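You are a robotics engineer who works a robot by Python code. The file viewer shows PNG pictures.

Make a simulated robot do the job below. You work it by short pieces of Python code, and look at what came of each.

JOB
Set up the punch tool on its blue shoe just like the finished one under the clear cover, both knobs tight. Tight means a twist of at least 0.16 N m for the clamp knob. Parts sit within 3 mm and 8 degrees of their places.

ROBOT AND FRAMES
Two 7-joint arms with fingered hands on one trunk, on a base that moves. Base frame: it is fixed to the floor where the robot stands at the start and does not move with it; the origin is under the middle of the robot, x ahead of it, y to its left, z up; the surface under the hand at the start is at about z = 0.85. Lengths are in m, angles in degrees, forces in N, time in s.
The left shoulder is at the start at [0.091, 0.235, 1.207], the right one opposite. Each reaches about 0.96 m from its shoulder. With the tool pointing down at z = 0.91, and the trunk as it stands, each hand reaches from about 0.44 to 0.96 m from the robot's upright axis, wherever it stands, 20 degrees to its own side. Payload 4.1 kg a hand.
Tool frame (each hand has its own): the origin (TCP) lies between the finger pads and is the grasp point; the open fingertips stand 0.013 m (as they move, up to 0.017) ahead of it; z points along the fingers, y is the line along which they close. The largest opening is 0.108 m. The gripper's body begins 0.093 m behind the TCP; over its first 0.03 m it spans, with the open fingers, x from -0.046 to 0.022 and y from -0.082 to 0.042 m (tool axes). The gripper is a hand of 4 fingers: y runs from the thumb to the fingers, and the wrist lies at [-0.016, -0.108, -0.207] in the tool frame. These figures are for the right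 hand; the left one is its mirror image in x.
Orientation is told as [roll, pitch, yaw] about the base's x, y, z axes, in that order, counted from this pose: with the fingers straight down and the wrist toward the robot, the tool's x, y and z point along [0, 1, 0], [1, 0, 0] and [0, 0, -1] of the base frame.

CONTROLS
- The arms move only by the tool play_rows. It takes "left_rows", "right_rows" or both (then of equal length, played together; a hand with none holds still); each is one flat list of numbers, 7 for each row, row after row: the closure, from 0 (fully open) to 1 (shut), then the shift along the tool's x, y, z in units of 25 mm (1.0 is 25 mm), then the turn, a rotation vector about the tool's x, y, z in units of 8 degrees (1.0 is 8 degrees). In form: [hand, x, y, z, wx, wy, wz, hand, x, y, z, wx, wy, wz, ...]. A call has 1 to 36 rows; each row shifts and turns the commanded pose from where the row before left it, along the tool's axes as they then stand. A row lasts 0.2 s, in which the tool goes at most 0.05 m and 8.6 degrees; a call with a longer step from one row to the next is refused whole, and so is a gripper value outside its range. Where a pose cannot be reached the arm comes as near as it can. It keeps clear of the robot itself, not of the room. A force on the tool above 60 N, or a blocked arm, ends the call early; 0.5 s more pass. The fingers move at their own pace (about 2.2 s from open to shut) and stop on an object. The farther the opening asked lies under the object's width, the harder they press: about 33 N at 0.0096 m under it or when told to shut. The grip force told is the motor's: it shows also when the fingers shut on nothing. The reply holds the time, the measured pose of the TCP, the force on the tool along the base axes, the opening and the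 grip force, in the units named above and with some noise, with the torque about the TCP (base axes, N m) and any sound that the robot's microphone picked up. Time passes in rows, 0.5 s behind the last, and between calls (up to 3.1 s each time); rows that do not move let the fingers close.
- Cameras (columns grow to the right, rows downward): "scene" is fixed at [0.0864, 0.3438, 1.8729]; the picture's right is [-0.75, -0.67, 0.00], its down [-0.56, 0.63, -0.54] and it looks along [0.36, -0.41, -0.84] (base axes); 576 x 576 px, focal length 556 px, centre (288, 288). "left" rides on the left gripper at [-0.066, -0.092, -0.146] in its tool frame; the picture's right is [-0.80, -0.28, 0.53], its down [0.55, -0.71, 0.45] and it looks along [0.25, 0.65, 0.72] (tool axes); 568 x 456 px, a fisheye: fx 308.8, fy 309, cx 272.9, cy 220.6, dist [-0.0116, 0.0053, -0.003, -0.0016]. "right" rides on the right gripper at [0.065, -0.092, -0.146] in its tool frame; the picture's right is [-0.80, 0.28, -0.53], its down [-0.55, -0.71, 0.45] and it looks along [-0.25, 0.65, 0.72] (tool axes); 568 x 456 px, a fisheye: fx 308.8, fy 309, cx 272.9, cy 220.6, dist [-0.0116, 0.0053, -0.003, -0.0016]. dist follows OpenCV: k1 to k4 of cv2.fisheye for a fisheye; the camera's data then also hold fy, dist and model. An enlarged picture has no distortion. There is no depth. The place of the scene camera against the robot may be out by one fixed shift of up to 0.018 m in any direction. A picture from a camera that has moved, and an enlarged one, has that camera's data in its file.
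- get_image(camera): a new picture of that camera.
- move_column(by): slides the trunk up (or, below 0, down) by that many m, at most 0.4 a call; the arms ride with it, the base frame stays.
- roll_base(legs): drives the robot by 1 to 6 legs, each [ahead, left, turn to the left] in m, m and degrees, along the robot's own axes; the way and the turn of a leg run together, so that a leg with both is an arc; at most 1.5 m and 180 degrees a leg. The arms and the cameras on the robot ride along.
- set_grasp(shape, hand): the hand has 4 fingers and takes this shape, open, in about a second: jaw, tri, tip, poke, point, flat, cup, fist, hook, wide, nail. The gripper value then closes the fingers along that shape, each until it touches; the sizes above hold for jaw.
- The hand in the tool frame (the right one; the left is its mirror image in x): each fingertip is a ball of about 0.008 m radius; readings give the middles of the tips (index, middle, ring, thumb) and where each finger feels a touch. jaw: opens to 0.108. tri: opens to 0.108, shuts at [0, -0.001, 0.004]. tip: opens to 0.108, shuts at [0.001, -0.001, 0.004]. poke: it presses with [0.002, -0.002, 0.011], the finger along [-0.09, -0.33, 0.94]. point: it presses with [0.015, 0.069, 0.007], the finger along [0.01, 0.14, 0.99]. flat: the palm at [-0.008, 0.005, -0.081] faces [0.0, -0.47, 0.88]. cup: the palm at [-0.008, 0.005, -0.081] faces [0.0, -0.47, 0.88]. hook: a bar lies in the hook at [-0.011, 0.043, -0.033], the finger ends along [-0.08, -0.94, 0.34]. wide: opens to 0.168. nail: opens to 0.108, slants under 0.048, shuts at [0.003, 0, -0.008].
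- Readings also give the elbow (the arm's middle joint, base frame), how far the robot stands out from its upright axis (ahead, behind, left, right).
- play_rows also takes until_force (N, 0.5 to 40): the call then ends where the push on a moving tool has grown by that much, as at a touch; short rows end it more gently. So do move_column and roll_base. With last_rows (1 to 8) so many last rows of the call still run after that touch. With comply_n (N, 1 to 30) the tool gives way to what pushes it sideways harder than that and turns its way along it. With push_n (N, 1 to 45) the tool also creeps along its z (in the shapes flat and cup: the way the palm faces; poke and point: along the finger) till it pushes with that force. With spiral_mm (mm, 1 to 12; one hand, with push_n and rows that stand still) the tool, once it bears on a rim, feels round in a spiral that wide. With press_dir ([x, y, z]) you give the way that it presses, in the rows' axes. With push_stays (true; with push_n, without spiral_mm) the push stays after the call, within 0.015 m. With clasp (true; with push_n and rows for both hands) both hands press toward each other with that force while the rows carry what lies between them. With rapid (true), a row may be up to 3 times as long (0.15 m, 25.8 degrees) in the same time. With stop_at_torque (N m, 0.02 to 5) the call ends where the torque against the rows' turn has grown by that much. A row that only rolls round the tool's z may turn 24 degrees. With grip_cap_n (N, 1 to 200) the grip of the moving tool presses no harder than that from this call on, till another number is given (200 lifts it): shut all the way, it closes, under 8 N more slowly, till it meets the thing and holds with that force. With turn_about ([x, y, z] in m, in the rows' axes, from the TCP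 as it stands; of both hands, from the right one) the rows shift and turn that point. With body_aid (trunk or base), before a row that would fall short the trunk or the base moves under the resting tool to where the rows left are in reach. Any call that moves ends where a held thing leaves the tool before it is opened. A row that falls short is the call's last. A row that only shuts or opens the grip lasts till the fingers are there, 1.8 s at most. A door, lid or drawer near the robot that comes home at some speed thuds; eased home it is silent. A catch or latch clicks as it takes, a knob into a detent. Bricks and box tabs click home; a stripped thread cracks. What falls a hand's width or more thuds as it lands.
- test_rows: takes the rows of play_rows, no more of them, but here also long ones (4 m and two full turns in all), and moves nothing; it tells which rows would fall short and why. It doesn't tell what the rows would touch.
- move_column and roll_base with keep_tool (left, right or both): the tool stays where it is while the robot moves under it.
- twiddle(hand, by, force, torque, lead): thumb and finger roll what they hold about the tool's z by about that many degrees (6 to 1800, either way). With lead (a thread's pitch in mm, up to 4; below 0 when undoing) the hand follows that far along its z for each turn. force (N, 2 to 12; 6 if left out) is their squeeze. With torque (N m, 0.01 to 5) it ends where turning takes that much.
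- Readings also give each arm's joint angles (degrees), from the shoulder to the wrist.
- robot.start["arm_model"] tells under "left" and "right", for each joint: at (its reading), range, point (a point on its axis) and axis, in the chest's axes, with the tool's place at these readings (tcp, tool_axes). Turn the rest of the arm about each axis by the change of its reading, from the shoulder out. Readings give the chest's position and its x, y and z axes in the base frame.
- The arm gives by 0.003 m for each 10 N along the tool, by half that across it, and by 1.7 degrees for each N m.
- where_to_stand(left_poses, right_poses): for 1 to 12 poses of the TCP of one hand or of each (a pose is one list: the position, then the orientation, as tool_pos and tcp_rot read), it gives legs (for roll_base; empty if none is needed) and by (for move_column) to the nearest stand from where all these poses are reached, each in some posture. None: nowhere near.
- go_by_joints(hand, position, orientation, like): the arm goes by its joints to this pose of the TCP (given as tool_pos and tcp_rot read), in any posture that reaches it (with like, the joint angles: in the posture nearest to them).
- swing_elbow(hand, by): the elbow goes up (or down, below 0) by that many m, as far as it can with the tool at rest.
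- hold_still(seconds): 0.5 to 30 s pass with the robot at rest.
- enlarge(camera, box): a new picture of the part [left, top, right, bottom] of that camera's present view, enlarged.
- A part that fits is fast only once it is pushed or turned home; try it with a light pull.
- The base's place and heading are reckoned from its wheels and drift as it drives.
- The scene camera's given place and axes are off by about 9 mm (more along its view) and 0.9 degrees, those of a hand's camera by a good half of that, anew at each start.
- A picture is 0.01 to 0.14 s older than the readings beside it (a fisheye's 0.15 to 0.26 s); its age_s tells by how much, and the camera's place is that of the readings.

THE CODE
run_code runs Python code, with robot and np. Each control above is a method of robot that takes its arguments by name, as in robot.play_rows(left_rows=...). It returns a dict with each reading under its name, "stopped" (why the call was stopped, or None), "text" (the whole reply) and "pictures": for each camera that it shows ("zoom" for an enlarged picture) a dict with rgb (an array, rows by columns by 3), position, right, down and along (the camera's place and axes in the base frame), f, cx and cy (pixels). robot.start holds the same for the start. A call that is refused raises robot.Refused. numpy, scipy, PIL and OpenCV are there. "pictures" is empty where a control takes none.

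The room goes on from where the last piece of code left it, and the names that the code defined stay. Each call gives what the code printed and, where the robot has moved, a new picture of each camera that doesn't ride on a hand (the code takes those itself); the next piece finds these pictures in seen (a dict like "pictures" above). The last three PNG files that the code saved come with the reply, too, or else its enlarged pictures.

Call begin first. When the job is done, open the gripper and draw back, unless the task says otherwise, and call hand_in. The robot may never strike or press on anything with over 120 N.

Request:
begin()

```text
The code runs in /workdir/runs/start0.
clock: 0.0
left_tool_pos: [0.6604, 0.1855, 1.1076]
left_tcp_rot: [0.1, 0.1, 0.1]
left_contact_force: [-0.3, 0.1, -0.7]
left_ft_torque: [-0.02, 0.01, 0.02]
left_gripper_width: 0.1077
left_gripper_force: 0.1
left_shape: jaw
left_fingertips: [[-0.0089, 0.0609, 0.0035], [0.01, 0.0611, 0.0032], [0.0274, 0.0613, -0.0002], [0.0071, -0.0616, 0.0022]]
left_joint angles: [70.6, 57.8, -49.9, 119.0, 59.0, -92.5, 69.7]
left_elbow: [0.3872, 0.4769, 1.1987]
right_tool_pos: [0.5003, -0.3266, 1.1261]
right_tcp_rot: [0.0, 0.1, 0.0]
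right_contact_force: [0.6, 0.7, -0.4]
right_ft_torque: [0.01, -0.02, 0.02]
right_gripper_width: 0.1077
right_gripper_force: 0.0
right_shape: jaw
right_fingertips: [[0.0095, 0.0617, 0.004], [-0.0099, 0.0624, 0.0037], [-0.0282, 0.0619, 0.0001], [-0.0067, -0.0606, 0.0016]]
right_joint angles: [43.4, 83.2, -10.6, 121.5, -101.7, 90.5, -135.4]
right_elbow: [0.2181, -0.5975, 1.2089]
trunk travel left (down, up): [-0.7, 0.24]
robot x, y, heading: [0.0, 0.0013, -0.1]
stands out: [0.743, 0.289, 0.554, 0.676]
chest position: [0.0045, -0.0001, 1.1933]
chest axes: [[1.0, 0.0, -0.0038], [0.0, 1.0, 0.0007], [0.0038, -0.0007, 1.0]]
at 0 s; pictures: scene
```

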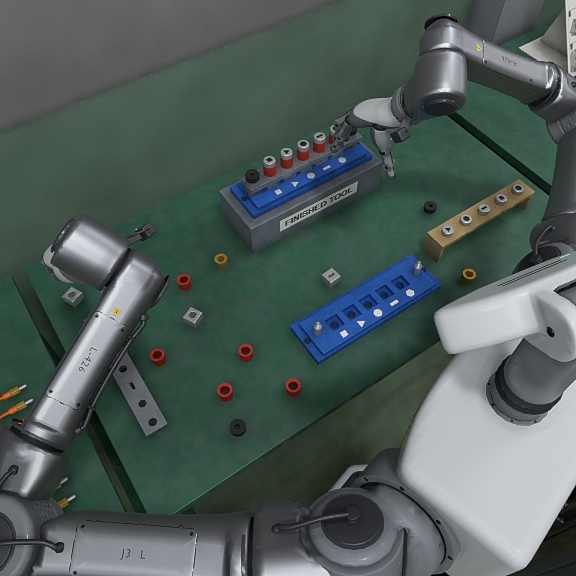

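```python
from PIL import Image
import json
print({k:v for k,v in robot.start.items() if k not in('pictures','text')})
p=robot.start['pictures']['scene']
print({k:v for k,v in p.items() if k!='rgb'})
for i,b in enumerate([[210,110,400,300],[280,230,450,400],[400,150,550,300]]):
    r=robot.enlarge(camera='scene',box=b)
    z=r['pictures']['zoom']
    print({k:v for k,v in z.items() if k!='rgb'}, z['rgb'].shape)
    Image.fromarray(z['rgb']).save(f'z{i}.png')
```

```text
{'stopped': None, 'clock': 0.0, 'left_tool_pos': [0.6604, 0.1855, 1.1076], 'left_tcp_rot': [0.1, 0.1, 0.1], 'left_contact_force': [-0.3, 0.1, -0.7], 'left_ft_torque': [-0.02, 0.01, 0.02], 'left_gripper_width': 0.1077, 'left_gripper_force': 0.1, 'left_shape': 'jaw', 'left_fingertips': [[-0.0089, 0.0609, 0.0035], [0.01, 0.0611, 0.0032], [0.0274, 0.0613, -0.0002], [0.0071, -0.0616, 0.0022]], 'left_joint angles': [70.6, 57.8, -49.9, 119.0, 59.0, -92.5, 69.7], 'left_elbow': [0.3872, 0.4769, 1.1987], 'right_tool_pos': [0.5003, -0.3266, 1.1261], 'right_tcp_rot': [0.0, 0.1, 0.0], 'right_contact_force': [0.6, 0.7, -0.4], 'right_ft_torque': [0.01, -0.02, 0.02], 'right_gripper_width': 0.1077, 'right_gripper_force': 0.0, 'right_shape': 'jaw', 'right_fingertips': [[0.0095, 0.0617, 0.004], [-0.0099, 0.0624, 0.0037], [-0.0282, 0.0619, 0.0001], [-0.0067, -0.0606, 0.0016]], 'right_joint angles': [43.4, 83.2, -10.6, 121.5, -101.7, 90.5, -135.4], 'right_elbow': [0.2181, -0.5975, 1.2089], 'trunk travel left (down, up)': [-0.7, 0.24], 'robot x, y, heading': [0.0, 0.0013, -0.1], 'stands out': [0.743, 0.289, 0.554, 0.676], 'chest position': [0.0045, -0.0001, 1.1933], 'chest axes': [[1.0, 0.0, -0.0038], [0.0, 1.0, 0.0007], [0.0038, -0.0007, 1.0]], 'arm_model': {'left': {'at': [70.64, 57.75, -49.85, 118.97, 59.0, -92.5, 69.75],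 'range': [[-66.0, 170.0], [-23.0, 147.0], [-147.0, 147.0], [2.0, 144.0], [-164.0, 164.0], [-115.0, 115.0], [-172.0, 172.0]], 'point': [[0.0655, 0.1665, 0.0004], [0.086, 0.2358, 0.0144], [0.1683, 0.3157, 0.009], [0.382, 0.4805, 0.0047], [0.4385, 0.3903, 0.0333], [0.543, 0.2026, 0.1255], [0.5764, 0.2026, 0.0818]], 'axis': [[0.0011, -0.9555, -0.2948], [0.3281, -0.2782, 0.9028], [-0.7169, -0.6956, 0.0462], [0.1458, -0.2144, -0.9658], [-0.2493, 0.9368, -0.2456], [-0.7455, -0.3475, -0.5687], [-0.6067, 0.0004, 0.795]], 'slides': [False, False, False, False, False, False, False], 'tcp': [0.6525, 0.1863, -0.0808], 'tool_axes': [[-0.0008, 1.0, -0.0012], [1.0, 0.0008, 0.0061], [0.0061, -0.0012, -1.0]]}, 'right': {'at': [43.36, 83.21, -10.63, 121.51, -101.74, 90.53, -135.42], 'range': [[-66.0, 170.0], [-23.0, 147.0], [-147.0, 147.0], [2.0, 144.0], [-164.0, 164.0], [-115.0, 115.0], [-172.0, 172.0]], 'point': [[0.0655, -0.1648, 0.0007], [0.0804, -0.2366, 0.0064], [0.1125, -0.3469, 0.0052], [0.2134, -0.5969, 0.0184], [0.2937, -0.5446, 0.0729], [0.3832, -0.3406, 0.1436], [0.4165, -0.3406, 0.0999]], 'axis': [[-0.0011, -0.9551, 0.2962], [-0.7246, -0.2034, -0.6585], [0.2791, -0.9602, -0.0106], [-0.4857, -0.1507, 0.861], [0.5604, 0.7023, 0.439], [-0.558, 0.7118, -0.4266], [0.6069, -0.0006, -0.7948]], 'slides': [False, False, False, False, False, False, False], 'tcp': [0.4927, -0.3245, -0.0626], 'tool_axes': [[-0.0002, 1.0, -0.0008], [1.0, 0.0002, 0.0064], [0.0064, -0.0008, -1.0]]}}}
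{'position': array([0.0864, 0.3438, 1.8729]), 'right': array([-0.7457, -0.6663,  0.    ]), 'down': array([-0.5593,  0.626 , -0.5434]), 'along': array([ 0.3621, -0.4052, -0.8395]), 'f': 555.5, 'cx': 288.0, 'cy': 288.0, 'age_s': 0.109}
{'position': array([0.0864, 0.3438, 1.8729]), 'right': array([-0.7457, -0.6663,  0.    ]), 'down': array([-0.5593,  0.626 , -0.5434]), 'along': array([ 0.3621, -0.4052, -0.8395]), 'f': 1684.2, 'cx': 236.5, 'cy': 539.6, 'age_s': 0.109} (576, 576, 3)
{'position': array([0.0864, 0.3438, 1.8729]), 'right': array([-0.7457, -0.6663,  0.    ]), 'down': array([-0.5593,  0.626 , -0.5434]), 'along': array([ 0.3621, -0.4052, -0.8395]), 'f': 1882.3, 'cx': 27.1, 'cy': 196.5, 'age_s': 0.109} (576, 576, 3)
{'position': array([0.0864, 0.3438, 1.8729]), 'right': array([-0.7457, -0.6663,  0.    ]), 'down': array([-0.5593,  0.626 , -0.5434]), 'along': array([ 0.3621, -0.4052, -0.8395]), 'f': 2133.3, 'cx': -430.1, 'cy': 529.9, 'age_s': 0.109} (576, 576, 3)
at 0 s; pictures: z0.png, z1.png, z2.png
```

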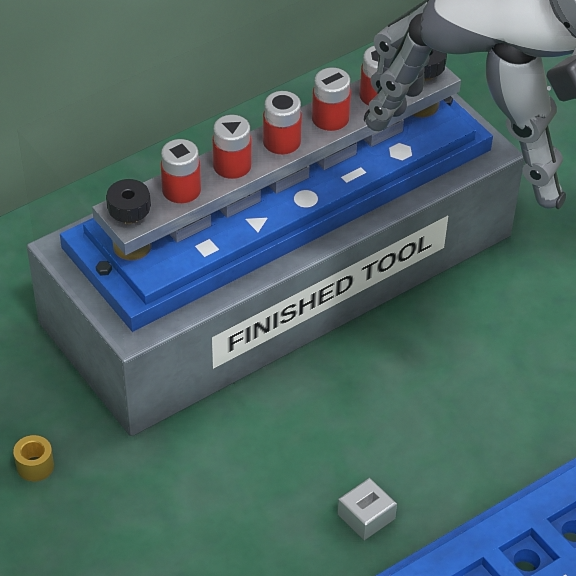

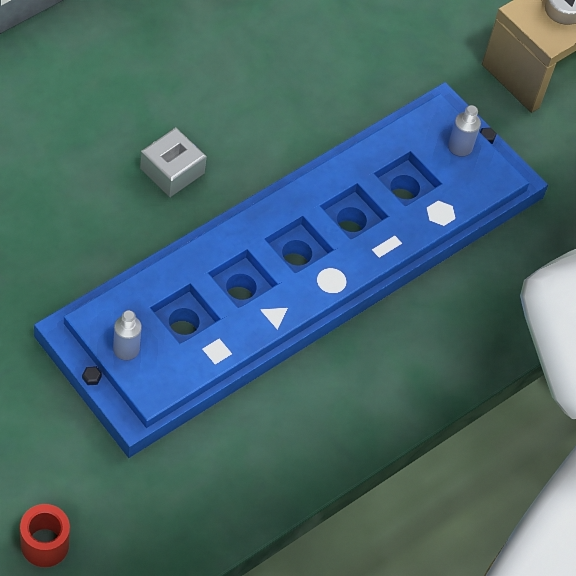

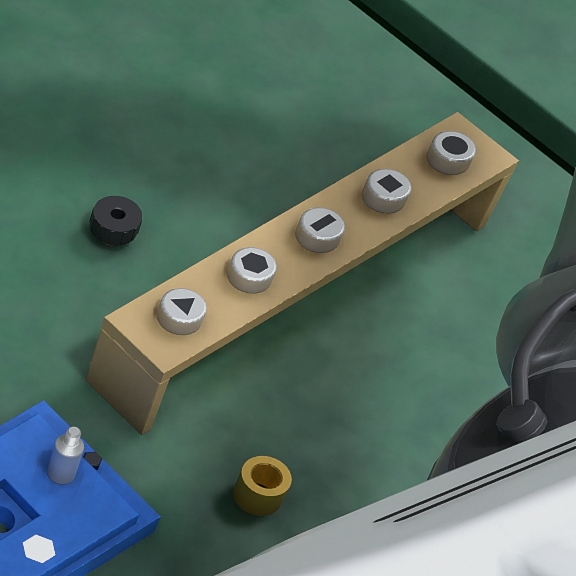

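```python
for i,b in enumerate([[30,220,250,440],[90,320,310,480]]):
    r=robot.enlarge(camera='scene',box=b)
    z=r['pictures']['zoom']
    Image.fromarray(z['rgb']).save(f'z{i}.png')
a=robot.get_image(camera='left')['pictures']['left']; b=robot.get_image(camera='right')['pictures']['right']
print({k:v for k,v in a.items() if k!='rgb'})
Image.fromarray(np.hstack([a['rgb'],b['rgb']])).save('h.png')
```

```text
{'position': array([0.5699, 0.1188, 1.2535]), 'right': array([-0.2819, -0.7991, -0.5309]), 'down': array([-0.7082,  0.5466, -0.4467]), 'along': array([ 0.6472,  0.2502, -0.72  ]), 'f': 308.8, 'cx': 272.9, 'cy': 220.6, 'fy': 309.0, 'dist': array([-0.0116,  0.0053, -0.003 , -0.0016]), 'model': 'fisheye', 'age_s': 0.164}
at 0 s; pictures: z0.png, z1.png, h.png
```

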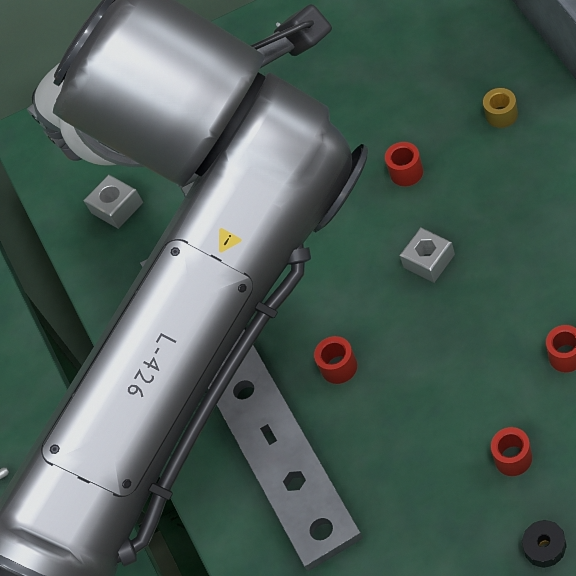

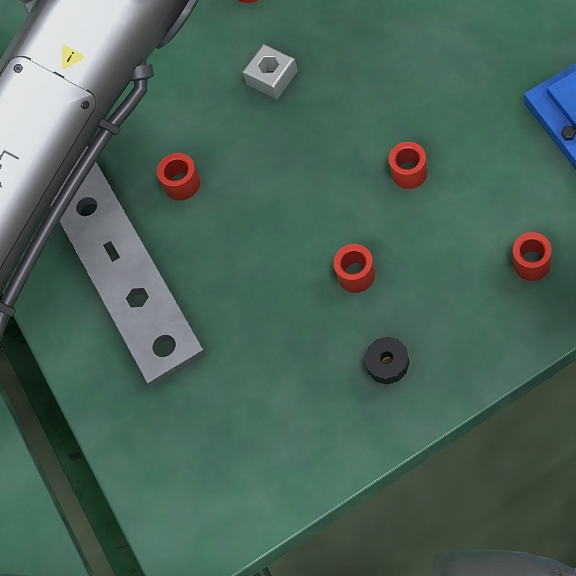

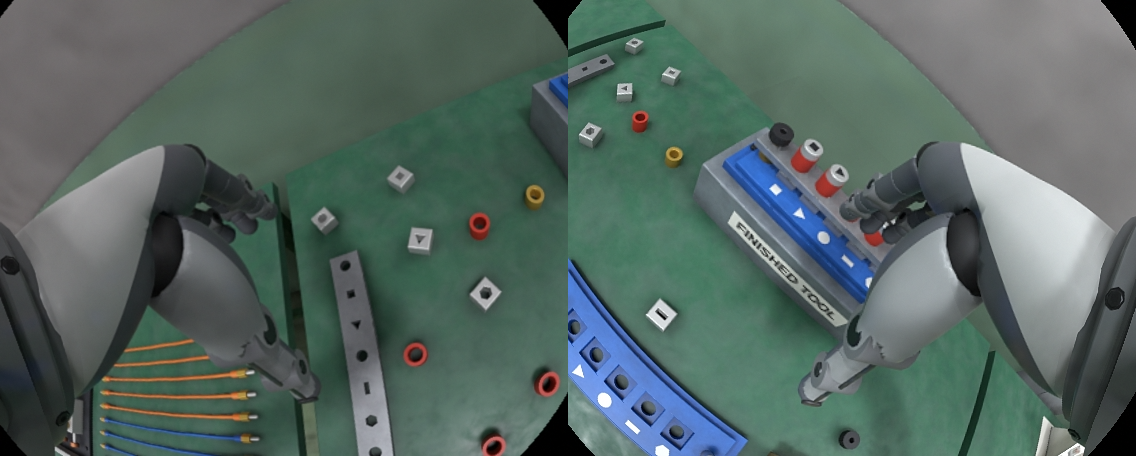

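```python
src = r'''
import numpy as np, cv2
from PIL import Image, ImageDraw
from scipy.spatial.transform import Rotation as Rot
R0=np.array([[0,1,0],[1,0,0],[0,0,-1.]]).T
def rpy2R(r): return Rot.from_euler('xyz',r,degrees=True).as_matrix()@R0
def R2rpy(R): return Rot.from_matrix(R@R0.T).as_euler('xyz',degrees=True)
def camR(c): return np.array([c['right'],c['down'],c['along']],float).T
def proj(c,P):
    P=np.asarray(P,float); q=(P-np.asarray(c['position']))@camR(c)
    if c.get('model')=='fisheye':
        r=np.hypot(q[...,0],q[...,1])+1e-12; th=np.arctan2(r,q[...,2]); k=c['dist']
        td=th*(1+k[0]*th**2+k[1]*th**4+k[2]*th**6+k[3]*th**8)
        return np.stack([c['f']*td*q[...,0]/r+c['cx'],c['fy']*td*q[...,1]/r+c['cy']],-1)
    return np.stack([c['f']*q[...,0]/q[...,2]+c['cx'],c.get('fy',c['f'])*q[...,1]/q[...,2]+c['cy']],-1)
def ray(c,u,v):
    x=(u-c['cx'])/c['f']; y=(v-c['cy'])/c.get('fy',c['f'])
    if c.get('model')=='fisheye':
        td=np.hypot(x,y)+1e-12; th=td; k=c['dist']
        for _ in range(20): th=td/(1+k[0]*th**2+k[1]*th**4+k[2]*th**6+k[3]*th**8)
        d=np.array([np.sin(th)*x/td,np.sin(th)*y/td,np.cos(th)])
    else: d=np.array([x,y,1.]); d/=np.linalg.norm(d)
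    return camR(c)@d
def onz(c,u,v,z):
    d=ray(c,u,v); p=np.asarray(c['position']); return p+d*(z-p[2])/d[2]
def tri(obs):
    A=np.zeros((3,3));b=np.zeros(3)
    for c,u,v in obs:
        d=ray(c,u,v);M=np.eye(3)-np.outer(d,d);A+=M;b+=M@np.asarray(c['position'])
    P=np.linalg.solve(A,b)
    return P,[np.round(proj(c,P)-[u,v],1) for c,u,v in obs]
def ortho(c,x0,x1,y0,y1,z,res=0.001,grid=0.05):
    # image: up=+x, left=+y
    xs=np.arange(x1,x0,-res); ys=np.arange(y1,y0,-res)
    X,Y=np.meshgrid(xs,ys,indexing='ij'); P=np.stack([X,Y,np.full_like(X,z)],-1)
    uv=proj(c,P).astype(np.float32)
    im=cv2.remap(c['rgb'],uv[...,0],uv[...,1],cv2.INTER_CUBIC)
    if grid:
        im=im.copy()
        for x in np.arange(np.ceil(x0/grid)*grid,x1,grid):
            r=int(round((x1-x)/res)); cv2.line(im,(0,r),(12,r),(255,255,0),1); cv2.putText(im,f'{x:.3f}',(14,r+4),0,0.35,(255,255,0),1)
            for y in np.arange(np.ceil(y0/grid)*grid,y1,grid):
                cc=int(round((y1-y)/res)); cv2.circle(im,(cc,r),1,(255,255,0),-1)
        for y in np.arange(np.ceil(y0/grid)*grid,y1,grid):
            cc=int(round((y1-y)/res)); cv2.line(im,(cc,0),(cc,8),(255,255,0),1); cv2.putText(im,f'{y:.3f}',(cc-18,20),0,0.35,(255,255,0),1)
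    return im
def save(im,n): Image.fromarray(im).save(n)
'''
open('geo.py','w').write(src); exec(src)
sc=robot.start['pictures']['scene']
save(ortho(sc,0.2,0.9,-0.65,0.45,0.85),'o.png')
save(ortho(a,0.4,0.9,-0.2,0.35,0.85,0.0007),'o2.png')
save(ortho(b,0.2,0.9,-0.6,0.35,0.85,0.001),'o3.png')
```

```text
at 0 s; pictures: o.png, o2.png, o3.png
```

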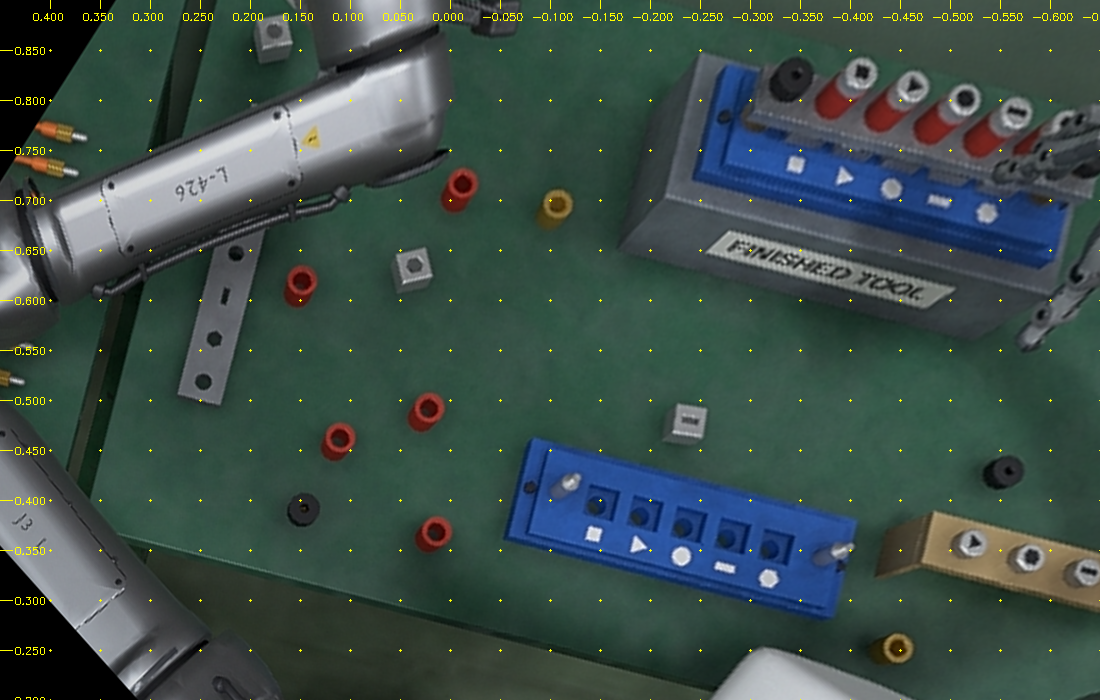

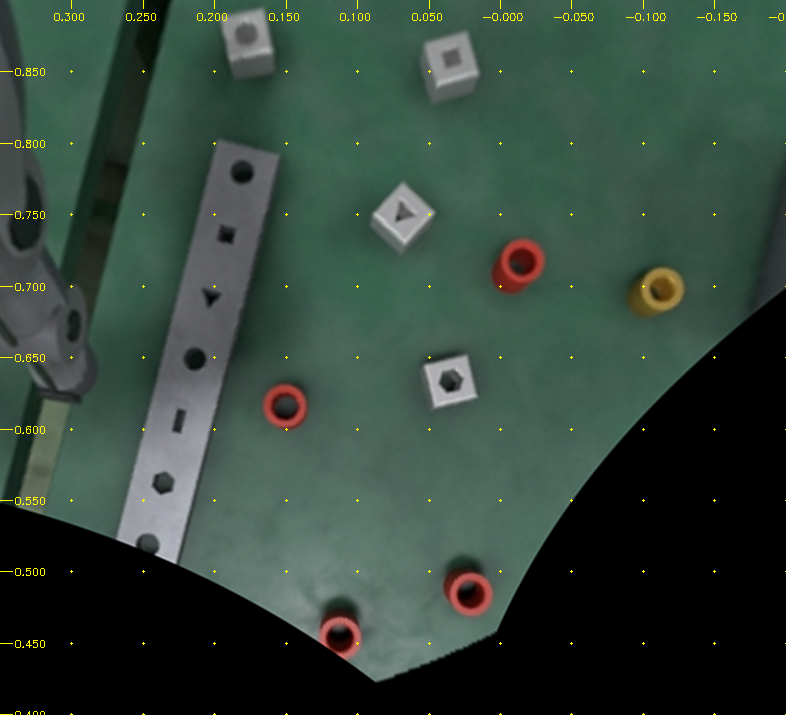

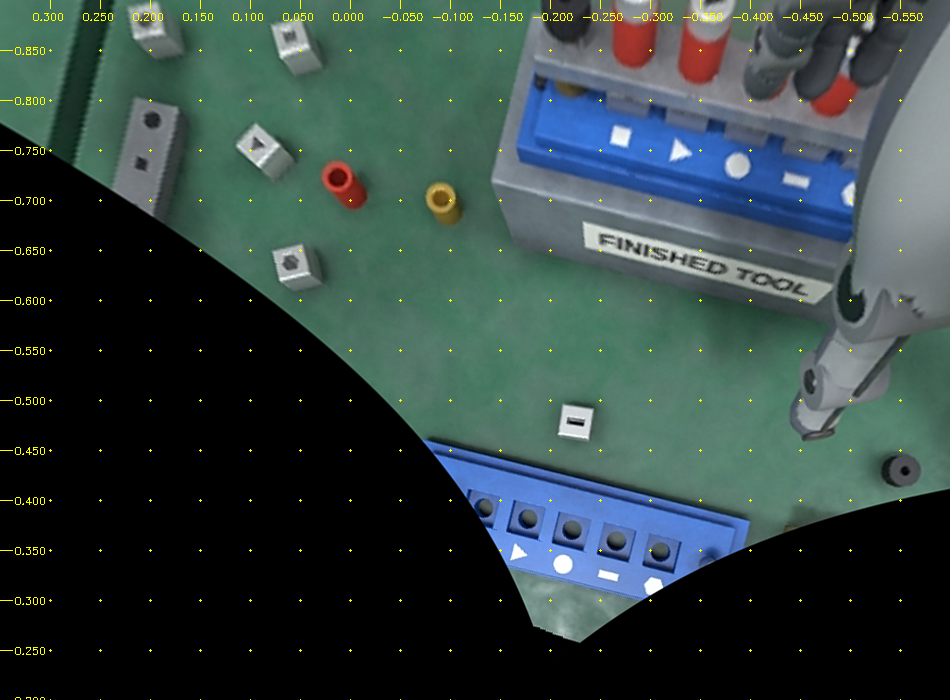

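```python
src2 = r'''
S={}
def upd(r):
    for k,v in r.items():
        if k not in('pictures','text'): S[k]=v
    return r
def pose(h): return np.array(S[h+'_tool_pos']),rpy2R(S[h+'_tcp_rot'])
def rep(h,r=None):
    print(h,'t',S['clock'],'p',S[h+'_tool_pos'],'r',S[h+'_tcp_rot'],'F',S[h+'_contact_force'],'T',S[h+'_ft_torque'],'w',S[h+'_gripper_width'],'g',S[h+'_gripper_force'],'stop:',S.get('stopped'))
def zoom(cam,box):
    return robot.enlarge(camera=cam,box=[int(round(x)) for x in box])['pictures']['zoom']
def snap(cam):
    r=robot.get_image(camera=cam); upd(r); return r['pictures'][cam]
'''
exec(src2); upd(robot.start)
r=robot.get_image(camera='right'); print(r['text'])
z1=zoom('right',[110,100,290,280]); z2=zoom('scene',[230,140,326,236]); z3=zoom('scene',[296,110,392,206])
save(z1['rgb'],'z0.png');save(z2['rgb'],'z1.png');save(z3['rgb'],'z2.png')
print({k:v for k,v in z1.items() if k!='rgb'},z1['rgb'].shape)
```

```text
taken
{'position': array([ 0.4093, -0.2601,  1.2712]), 'right': array([ 0.2832, -0.7971,  0.5334]), 'down': array([-0.7046, -0.5503, -0.448 ]), 'along': array([ 0.6506, -0.2489, -0.7175]), 'f': 833.7, 'cx': 519.0, 'cy': 385.7, 'age_s': 0.178} (568, 568, 3)
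at 0 s; pictures: z0.png, z1.png, z2.png
```

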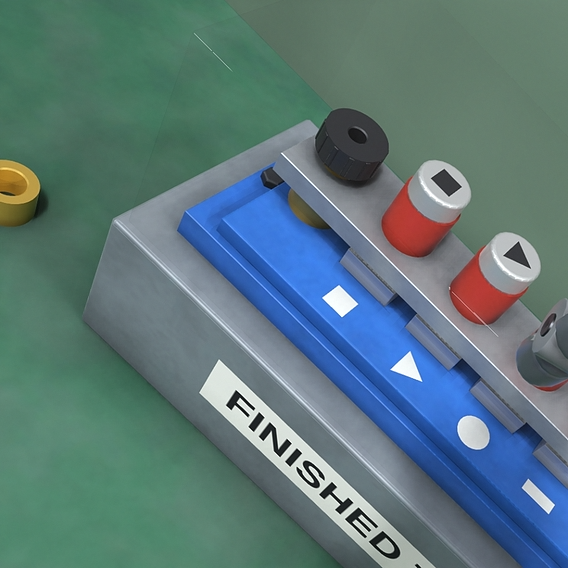

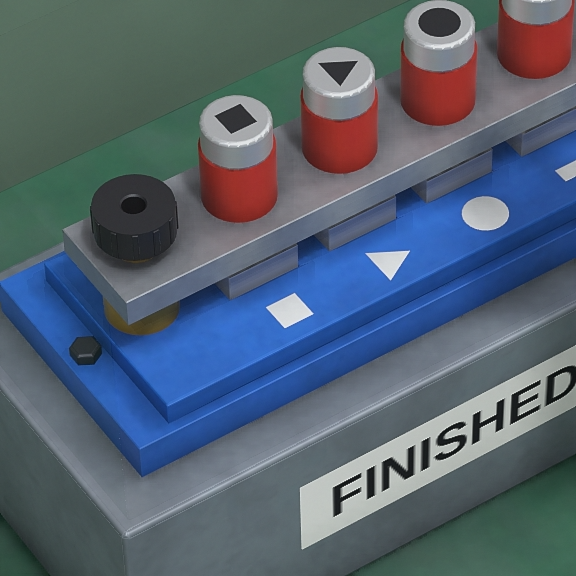

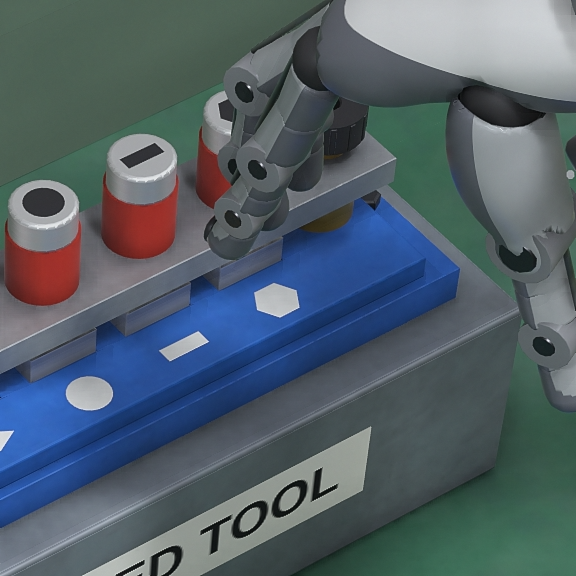

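```python
src3 = r'''
from scipy.optimize import least_squares
AM=robot.start['arm_model']
def fk(h,q,chest=None,allpts=False):
    m=AM[h]; T=np.eye(4); pts=[]
    for i in range(7):
        p=np.array(m['point'][i]); ax=np.array(m['axis'][i]); ax=ax/np.linalg.norm(ax)
        pts.append(T[:3,:3]@p+T[:3,3])
        Ri=Rot.from_rotvec(ax*np.radians(q[i]-m['at'][i])).as_matrix()
        Ti=np.eye(4);Ti[:3,:3]=Ri;Ti[:3,3]=p-Ri@p; T=T@Ti
    p=T[:3,:3]@np.array(m['tcp'])+T[:3,3]; R=T[:3,:3]@np.array(m['tool_axes']).T
    cp=np.array(S['chest position']) if chest is None else np.array(chest); cR=np.array(S['chest axes']).T
    if allpts: return cp+cR@p,cR@R,[cp+cR@x for x in pts]
    return cp+cR@p,cR@R
def ik(h,p,R,q0=None,chest=None,margin=3):
    m=AM[h]; rg=np.array(m['range']); lo=rg[:,0]+margin; hi=rg[:,1]-margin
    q0=np.clip(S[h+'_joint angles'] if q0 is None else q0,lo+.1,hi-.1)
    def f(q):
        a,B=fk(h,q,chest); return np.r_[(a-p)*1000,Rot.from_matrix(B@R.T).as_rotvec()*200,(q-q0)*0.003]
    s=least_squares(f,q0,bounds=(lo,hi),max_nfev=60)
    return s.x,np.linalg.norm(s.fun[:6])
def mkrows(p0,Ra,p1,Rb,g,v=0.04,w=8.0,n=None):
    rv=Rot.from_matrix(Ra.T@Rb).as_rotvec(); d=np.array(p1)-p0
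    if n is None: n=int(max(1,np.ceil(np.linalg.norm(d)/v),np.ceil(np.degrees(np.linalg.norm(rv))/w)))
    rows=[];R=Ra.copy(); dR=Rot.from_rotvec(rv/n).as_matrix()
    for i in range(n):
        rows.append([g,*(R.T@d/n/0.025),*(np.degrees(rv/n)/8)]); R=R@dR
    return rows
def flat(rows): return [float(x) for r in rows for x in r]
def test(h,p,rpy):
    p0,Ra=pose(h)
    return robot.test_rows(**{h+'_rows':flat(mkrows(p0,Ra,p,rpy2R(rpy),0,v=0.049,w=8.5))})['text']
'''
exec(src3)
for h in('left','right'):
    p,R=fk(h,S[h+'_joint angles']); print(p,R2rpy(R))
for h in('left','right'):
  for yaw in (-104,-59,-14,31,76):
    print(h,yaw,test(h,[0.375,-0.225,0.90],[0,0,yaw]))
```

```text
[0.65648364 0.18679108 1.10950842] [ 0.05825073 -0.07912656  0.03129544]
[ 0.4970634  -0.3242275   1.12910752] [ 0.06607537 -0.20574353  0.03488441]
left -104 every row is in reach
left fingertips at the last pose, as now bent (base frame): [[0.35, -0.282, 0.898], [0.369, -0.287, 0.898], [0.386, -0.292, 0.902], [0.396, -0.168, 0.899]]
left -59 every row is in reach
left fingertips at the last pose, as now bent (base frame): [[0.398, -0.282, 0.897], [0.414, -0.272, 0.897], [0.43, -0.264, 0.901], [0.349, -0.169, 0.899]]
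left -14 every row is in reach
left fingertips at the last pose, as now bent (base frame): [[0.431, -0.249, 0.897], [0.436, -0.23, 0.897], [0.441, -0.213, 0.901], [0.317, -0.204, 0.899]]
left 31 every row is in reach
left fingertips at the last pose, as now bent (base frame): [[0.431, -0.202, 0.897], [0.422, -0.185, 0.897], [0.413, -0.169, 0.901], [0.319, -0.251, 0.899]]
left 76 left hand would fall short: row 9, 10, 11, 12 (row 9: the arm would meet the robot's body; short by 0.014 m and 2.0 degrees; the last pose is in reach with the trunk moved by 0.05 m; with body_aid the robot looks for a place from which the rows are in reach)
left fingertips at the last pose, as now bent (base frame): [[0.398, -0.168, 0.897], [0.38, -0.163, 0.897], [0.362, -0.158, 0.901], [0.353, -0.283, 0.899]]
right -104 every row is in reach
right fingertips at the last pose, as now bent (base frame): [[0.369, -0.285, 0.897], [0.35, -0.282, 0.897], [0.333, -0.277, 0.901], [0.383, -0.163, 0.899]]
right -59 every row is in reach
right fingertips at the last pose, as now bent (base frame): [[0.414, -0.271, 0.897], [0.398, -0.282, 0.897], [0.383, -0.291, 0.901], [0.338, -0.175, 0.899]]
right -14 right hand would fall short: row 4, 5, 6 (row 4: joint 4 at its end (1 is at the shoulder); short by 0.015 m and 1.0 degrees; the last pose is in reach with the trunk moved by 0.1 m; with body_aid the robot looks for a place from which the rows are in reach)
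right fingertips at the last pose, as now bent (base frame): [[0.436, -0.23, 0.897], [0.433, -0.249, 0.897], [0.428, -0.266, 0.901], [0.314, -0.216, 0.898]]
right 31 every row is in reach
right fingertips at the last pose, as now bent (base frame): [[0.423, -0.185, 0.897], [0.433, -0.201, 0.897], [0.443, -0.216, 0.901], [0.326, -0.261, 0.899]]
right 76 right hand would fall short: row 5, 6, 7, 8, 9 (row 5: joint 7 at its end (1 is at the shoulder); short by 0.008 m and 2.0 degrees; another posture of the arm reaches the last pose; with body_aid the robot looks for a place from which the rows are in reach)
right fingertips at the last pose, as now bent (base frame): [[0.381, -0.163, 0.897], [0.4, -0.166, 0.897], [0.417, -0.171, 0.901], [0.367, -0.285, 0.899]]
at 0 s; pictures: scene
```

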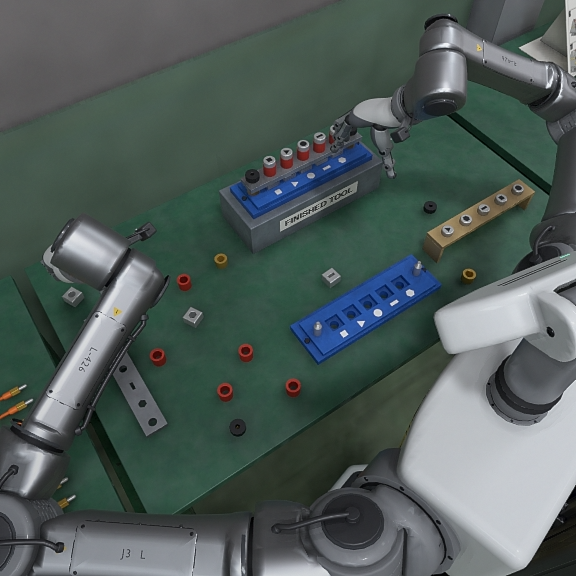

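```python
import time; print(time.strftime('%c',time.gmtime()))
src4 = r'''
G={'left':0.0,'right':0.0}
def play(h,rows,**kw):
    r=None
    for i in range(0,len(rows),36):
        r=upd(robot.play_rows(**{h+'_rows':flat(rows[i:i+36])},**kw))
        if r['stopped']: print('STOPPED',r['stopped']); break
    G[h]=rows[-1][0]
    return r
def move(h,p=None,rpy=None,g=None,v=0.035,w=7.0,R=None,n=None,check=True,**kw):
    p0,Ra=pose(h); p=p0 if p is None else np.array(p,float)
    Rb=R if R is not None else (Ra if rpy is None else rpy2R(rpy))
    rows=mkrows(p0,Ra,p,Rb,G[h] if g is None else g,v,w,n)
    if check and len(rows)<=36:
        t=robot.test_rows(**{h+'_rows':flat(rows)})['text']
        if 'every row is in reach' not in t: raise RuntimeError(t)
    return play(h,rows,**kw)
'''
exec(src4)
r=move('right',[0.45,-0.40,1.13],[0,0,30]); print(r['text']); print(r['pictures'].keys())
c=snap('right'); save(c['rgb'],'h.png')
```

```text
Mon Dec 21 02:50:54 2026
Traceback (most recent call last):
  File "code6", line 22, in <module>
    r=move('right',[0.45,-0.40,1.13],[0,0,30]); print(r['text']); print(r['pictures'].keys())
RuntimeError: right hand would fall short: row 4, 5 (row 4: joint 7 at its end (1 is at the shoulder); short by 0.004 m and 1.0 degrees; another posture of the arm reaches the last pose; with body_aid the robot looks for a place from which the rows are in reach)
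right fingertips at the last pose, as now bent (base frame): [[0.498, -0.361, 1.127], [0.508, -0.377, 1.127], [0.517, -0.392, 1.131], [0.4, -0.435, 1.129]]
at 0 s; pictures: scene
```

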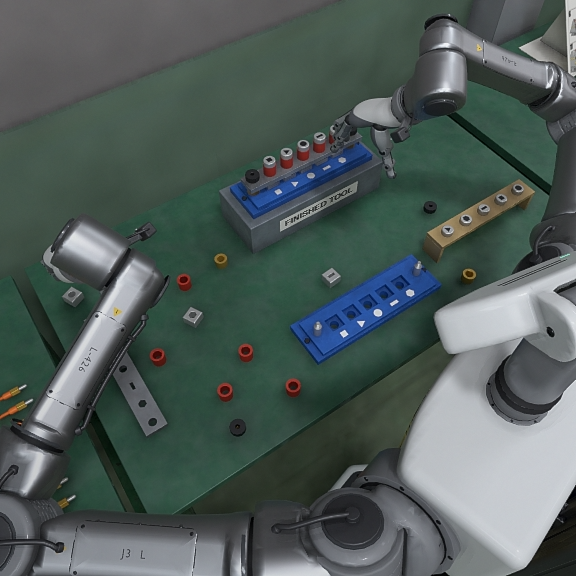

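```python
np.set_printoptions(precision=4,suppress=True,linewidth=160)
cp=np.array(S['chest position'])
for h,q0 in(('left',S['left_joint angles']),('right',S['right_joint angles']),('right',[43.4,83.2,-10.6,121.5,78,-90,45])):
  for back in(0,0.12):
    for P in([0.40,-0.14,0.90],[0.35,-0.31,0.90],[0.375,-0.225,1.05]):
      for yaw in(-60,-14,30):
        q,e=ik(h,np.array(P),rpy2R([0,0,yaw]),q0,cp-[back,0,0])
        print(h,back,P,yaw,np.round(q),round(e,1))
```

```text
left 0 [0.4, -0.14, 0.9] -60 [ 65.  23. -81. 130.  34. -76.  60.] 0.0
left 0 [0.4, -0.14, 0.9] -14 [  75.   12.  -90.  129.   34. -105.  114.] 0.0
left 0 [0.4, -0.14, 0.9] 30 [  90.    3.  -91.  119.   68. -112.  164.] 0.0
left 0 [0.35, -0.31, 0.9] -60 [ 85.  -0. -90. 109.  39. -68.  78.] 0.0
left 0 [0.35, -0.31, 0.9] -14 [ 95. -11. -92. 104.  50. -93. 124.] 0.0
left 0 [0.35, -0.31, 0.9] 30 [112. -20. -91.  88.  83. -96. 160.] 5.5
left 0 [0.375, -0.225, 1.05] -60 [ 94.  17. -75. 126.  56. -74.  74.] 0.0
left 0 [0.375, -0.225, 1.05] -14 [107.   8. -78. 123.  65. -96. 123.] 0.0
left 0 [0.375, -0.225, 1.05] 30 [ 112.   -2.  -75.  108.   89. -112.  160.] 0.0
left 0.12 [0.4, -0.14, 0.9] -60 [ 66.  25. -74. 114.  45. -65.  44.] 0.0
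left 0.12 [0.4, -0.14, 0.9] -14 [ 79.  19. -88. 115.  37. -87. 102.] 0.0
left 0.12 [0.4, -0.14, 0.9] 30 [  81.    7.  -84.  104.   53. -112.  139.] 0.0
left 0.12 [0.35, -0.31, 0.9] -60 [ 85.   4. -88.  96.  47. -56.  63.] 0.0
left 0.12 [0.35, -0.31, 0.9] -14 [ 95.  -5. -94.  92.  50. -80. 112.] 0.0
left 0.12 [0.35, -0.31, 0.9] 30 [  89.  -19.  -83.   71.   57. -108.  135.] 0.0
left 0.12 [0.375, -0.225, 1.05] -60 [ 91.  20. -73. 111.  62. -66.  55.] 0.0
left 0.12 [0.375, -0.225, 1.05] -14 [103.  13. -81. 110.  61. -87. 106.] 0.0
left 0.12 [0.375, -0.225, 1.05] 30 [ 107.    2.  -79.   95.   78. -108.  141.] 0.0
right 0 [0.4, -0.14, 0.9] -60 [  83.   38.  -90.  128. -109.  112.  -13.] 0.0
right 0 [0.4, -0.14, 0.9] -14 [ 123.   22. -131.  141. -131.   65.  -12.] 1.6
right 0 [0.4, -0.14, 0.9] 30 [  23.   47.  -23.  141. -133.   91. -148.] 4.2
right 0 [0.35, -0.31, 0.9] -60 [ 116.   43. -144.  141. -116.   67.   -2.] 16.1
right 0 [0.35, -0.31, 0.9] -14 [  -3.   73.   -0.  141. -126.   83. -120.] 40.7
right 0 [0.35, -0.31, 0.9] 30 [  10.  105.  -33.  141. -122.   30. -143.] 0.0
right 0 [0.375, -0.225, 1.05] -60 [ 98.  62. -81. 141. -91. 112. -24.] 0.2
right 0 [0.375, -0.225, 1.05] -14 [  62.   68.  -33.  141. -103.  112.  -90.] 35.6
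right 0 [0.375, -0.225, 1.05] 30 [  30.   71.   -1.  141.  -97.   89. -147.] 9.3
right 0.12 [0.4, -0.14, 0.9] -60 [  78.   42.  -79.  110. -119.  112.  -39.] 0.0
right 0.12 [0.4, -0.14, 0.9] -14 [  54.   49.  -52.  125. -142.  103.  -95.] 0.0
right 0.12 [0.4, -0.14, 0.9] 30 [  46.   59.  -46.  121. -126.   69. -143.] 0.0
right 0.12 [0.35, -0.31, 0.9] -60 [  54.   68.  -58.  128. -130.  112.  -56.] 0.0
right 0.12 [0.35, -0.31, 0.9] -14 [  27.   75.  -29.  134. -136.   84. -108.] 0.0
right 0.12 [0.35, -0.31, 0.9] 30 [  23.   87.  -35.  122. -107.   44. -165.] 0.0
right 0.12 [0.375, -0.225, 1.05] -60 [  92.   62.  -77.  121. -103.  112.  -47.] 0.0
right 0.12 [0.375, -0.225, 1.05] -14 [  57.   64.  -31.  131. -120.  108. -103.] 0.0
right 0.12 [0.375, -0.225, 1.05] 30 [  44.   72.  -22.  124. -102.   78. -154.] 0.0
right 0 [0.4, -0.14, 0.9] -60 [  78.   43.  -90.  141.   75. -112.  169.] 47.2
right 0 [0.4, -0.14, 0.9] -14 [  54.   44.  -77.  141.   37. -112.  112.] 74.7
right 0 [0.4, -0.14, 0.9] 30 [   3.  -20.  -18.  141.  -16. -112.  -25.] 42.9
right 0 [0.35, -0.31, 0.9] -60 [  68.   65.  -89.  141.   72. -112.  156.] 101.6
right 0 [0.35, -0.31, 0.9] -14 [  11.  -20.    9.  141.  -37. -112.  -17.] 66.4
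right 0 [0.35, -0.31, 0.9] 30 [-46. 128.  -8. 141. -35. -22. 125.] 0.0
right 0 [0.375, -0.225, 1.05] -60 [ 103.   58.  -84.  141.  111. -112.  165.] 82.2
right 0 [0.375, -0.225, 1.05] -14 [  64.   66.  -39.  141.   93. -112.   97.] 118.6
right 0 [0.375, -0.225, 1.05] 30 [ 32.  62.  -1. 141.  97. -99.  37.] 93.5
right 0.12 [0.4, -0.14, 0.9] -60 [  78.   43.  -90.  131.   64. -112.  164.] 0.0
right 0.12 [0.4, -0.14, 0.9] -14 [  45.   44.  -63.  137.   24. -109.   96.] 0.0
right 0.12 [0.4, -0.14, 0.9] 30 [ 33.  50. -46. 137.  36. -81.  46.] 0.0
right 0.12 [0.35, -0.31, 0.9] -60 [  55.   68.  -75.  141.   49. -112.  143.] 17.7
right 0.12 [0.35, -0.31, 0.9] -14 [   8.   15.   -6.  141.    1. -112.   26.] 7.5
right 0.12 [0.35, -0.31, 0.9] 30 [ 27.  91. -54. 141.  41. -41.  48.] 0.0
right 0.12 [0.375, -0.225, 1.05] -60 [  93.   63.  -81.  141.   85. -112.  154.] 10.2
right 0.12 [0.375, -0.225, 1.05] -14 [  55.   61.  -39.  141.   63. -112.   90.] 37.6
right 0.12 [0.375, -0.225, 1.05] 30 [  35.   42.   -5.  141.   66. -112.   33.] 16.0
at 0 s; pictures: none, as the robot has not moved
```

```python
r=move('right',[0.46,-0.62,1.16],[0,0,-5]); print(r['text']); print(r['pictures'].keys())
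r=move('left',[0.42,-0.12,1.08],[0,0,-30]); rep('left')
c=snap('left'); c2=snap('right'); save(np.hstack([c['rgb'],c2['rgb']]),'h.png')
```

```text
Traceback (most recent call last):
  File "code8", line 2, in <module>
    r=move('right',[0.46,-0.62,1.16],[0,0,-5]); print(r['text']); print(r['pictures'].keys())
RuntimeError: right hand would fall short: row 8, 9 (row 8: joint 7 at its end (1 is at the shoulder); short by 0.028 m and 0.0 degrees; another posture of the arm reaches the last pose; with body_aid the robot looks for a place from which the rows are in reach)
right fingertips at the last pose, as now bent (base frame): [[0.521, -0.615, 1.157], [0.52, -0.634, 1.157], [0.519, -0.652, 1.161], [0.398, -0.62, 1.159]]
at 0 s; pictures: scene
```

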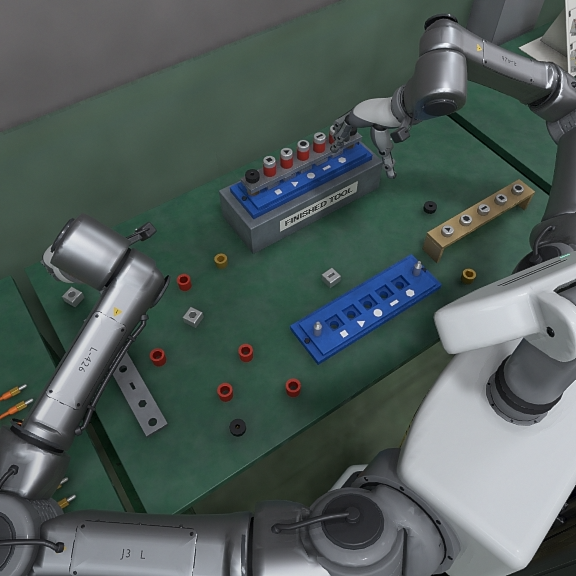

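```python
r=move('right',[0.46,-0.62,1.16],[0,0,-35]); print(r['text']); print(r['pictures'].keys())
r=move('left',[0.42,-0.12,1.08],[0,0,-30]); rep('left')
c=snap('left'); c2=snap('right'); save(np.hstack([c['rgb'],c2['rgb']]),'h.png')
```

```text
clock: 2.9
left_tool_pos: [0.6603, 0.1851, 1.1076]
left_tcp_rot: [0.2, 0.1, 0.1]
left_contact_force: [0.1, 1.0, -0.3]
left_ft_torque: [0.0, 0.01, 0.0]
left_gripper_width: 0.1077
left_gripper_force: 0.0
left_shape: jaw
left_fingertips: [[-0.0089, 0.0609, 0.0035], [0.01, 0.0611, 0.0032], [0.0274, 0.0613, -0.0002], [0.0071, -0.0616, 0.0022]]
left_joint angles: [70.7, 57.7, -49.8, 118.8, 59.1, -92.5, 69.6]
left_elbow: [0.3841, 0.4785, 1.1956]
right_tool_pos: [0.4582, -0.6184, 1.1642]
right_tcp_rot: [-0.2, 0.0, -34.9]
right_contact_force: [0.5, 0.7, 1.0]
right_ft_torque: [0.01, -0.02, 0.04]
right_gripper_width: 0.1077
right_gripper_force: 0.0
right_shape: jaw
right_fingertips: [[0.0095, 0.0617, 0.004], [-0.0099, 0.0624, 0.0037], [-0.0282, 0.0619, 0.0001], [-0.0067, -0.0606, 0.0016]]
right_joint angles: [-6.2, 87.8, 42.1, 97.4, -110.6, 95.8, -148.1]
right_elbow: [0.0782, -0.6219, 1.198]
right joints allow a turn about the tool's z of: [150.0, -20.0]
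trunk travel left (down, up): [-0.7, 0.24]
robot x, y, heading: [0.0, 0.0013, -0.1]
stands out: [0.743, 0.289, 0.553, 0.699]
chest position: [0.0036, -0.0013, 1.1925]
chest axes: [[1.0, -0.0001, -0.0032], [0.0001, 1.0, 0.0013], [0.0032, -0.0013, 1.0]]
dict_keys([])
left t 6.5 p [0.4188, -0.1227, 1.0799] r [0.0, 0.0, -30.0] F [-0.1, 0.4, -0.2] T [0.01, -0.02, -0.02] w 0.1077 g 0.1 stop: None
at 7 s; pictures: scene, h.png
```

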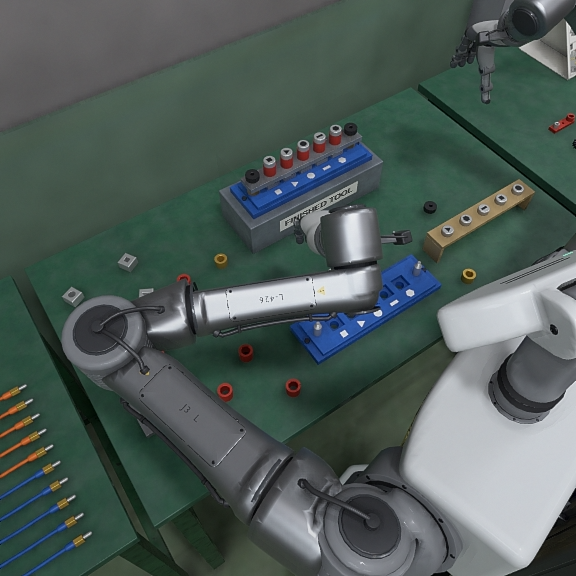

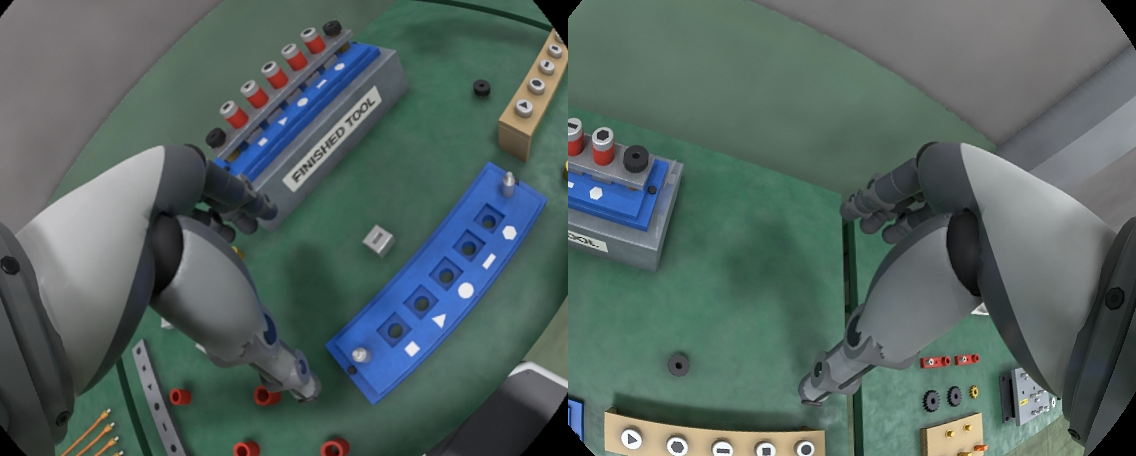

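```python
for i in range(4):
    upd(robot.hold_still(seconds=0.5)); rep('left'); print(S['right_tool_pos'],S['chest position'])
z=zoom('left',[310,150,560,410]); save(z['rgb'],'z0.png'); print({k:v for k,v in z.items() if k!='rgb'},z['rgb'].shape)
z=zoom('left',[195,10,395,200]); save(z['rgb'],'z1.png')
z=zoom('left',[360,270,460,370]); save(z['rgb'],'z2.png'); print({k:v for k,v in z.items() if k!='rgb'},z['rgb'].shape)
```

```text
left t 7.0 p [0.4189, -0.1228, 1.0799] r [0.0, 0.0, -30.0] F [-0.2, -0.3, -0.7] T [0.04, -0.03, -0.01] w 0.1077 g 0.1 stop: None
[0.4583, -0.6191, 1.1633] [0.0043, -0.0028, 1.1956]
left t 7.5 p [0.4189, -0.1228, 1.0799] r [0.0, 0.0, -30.0] F [0.1, -0.4, 0.3] T [-0.02, -0.01, -0.02] w 0.1077 g 0.0 stop: None
[0.4583, -0.6191, 1.1633] [0.0043, -0.0028, 1.1956]
left t 8.0 p [0.4189, -0.1228, 1.0799] r [0.0, 0.0, -30.0] F [0.3, -0.2, 0.0] T [-0.01, -0.01, 0.02] w 0.1077 g 0.0 stop: None
[0.4583, -0.6191, 1.1633] [0.0043, -0.0028, 1.1956]
left t 8.6 p [0.4189, -0.1228, 1.0799] r [0.0, 0.0, -30.0] F [0.6, 0.3, 0.0] T [0.03, 0.01, -0.01] w 0.1077 g 0.1 stop: None
[0.4583, -0.6191, 1.1633] [0.0043, -0.0028, 1.1956]
{'position': array([ 0.3071, -0.135 ,  1.2274]), 'right': array([-0.6442, -0.5487, -0.5329]), 'down': array([-0.3366,  0.829 , -0.4466]), 'along': array([ 0.6868, -0.1082, -0.7187]), 'f': 228.1, 'cx': 78.7, 'cy': 78.7, 'age_s': 0.171} (568, 568, 3)
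{'position': array([ 0.3071, -0.135 ,  1.2274]), 'right': array([-0.6442, -0.5487, -0.5329]), 'down': array([-0.3366,  0.829 , -0.4466]), 'along': array([ 0.6868, -0.1082, -0.7187]), 'f': 1182.6, 'cx': -346.3, 'cy': -178.8, 'age_s': 0.171} (568, 568, 3)
at 9 s; pictures: scene, z0.png, z1.png, z2.png
```

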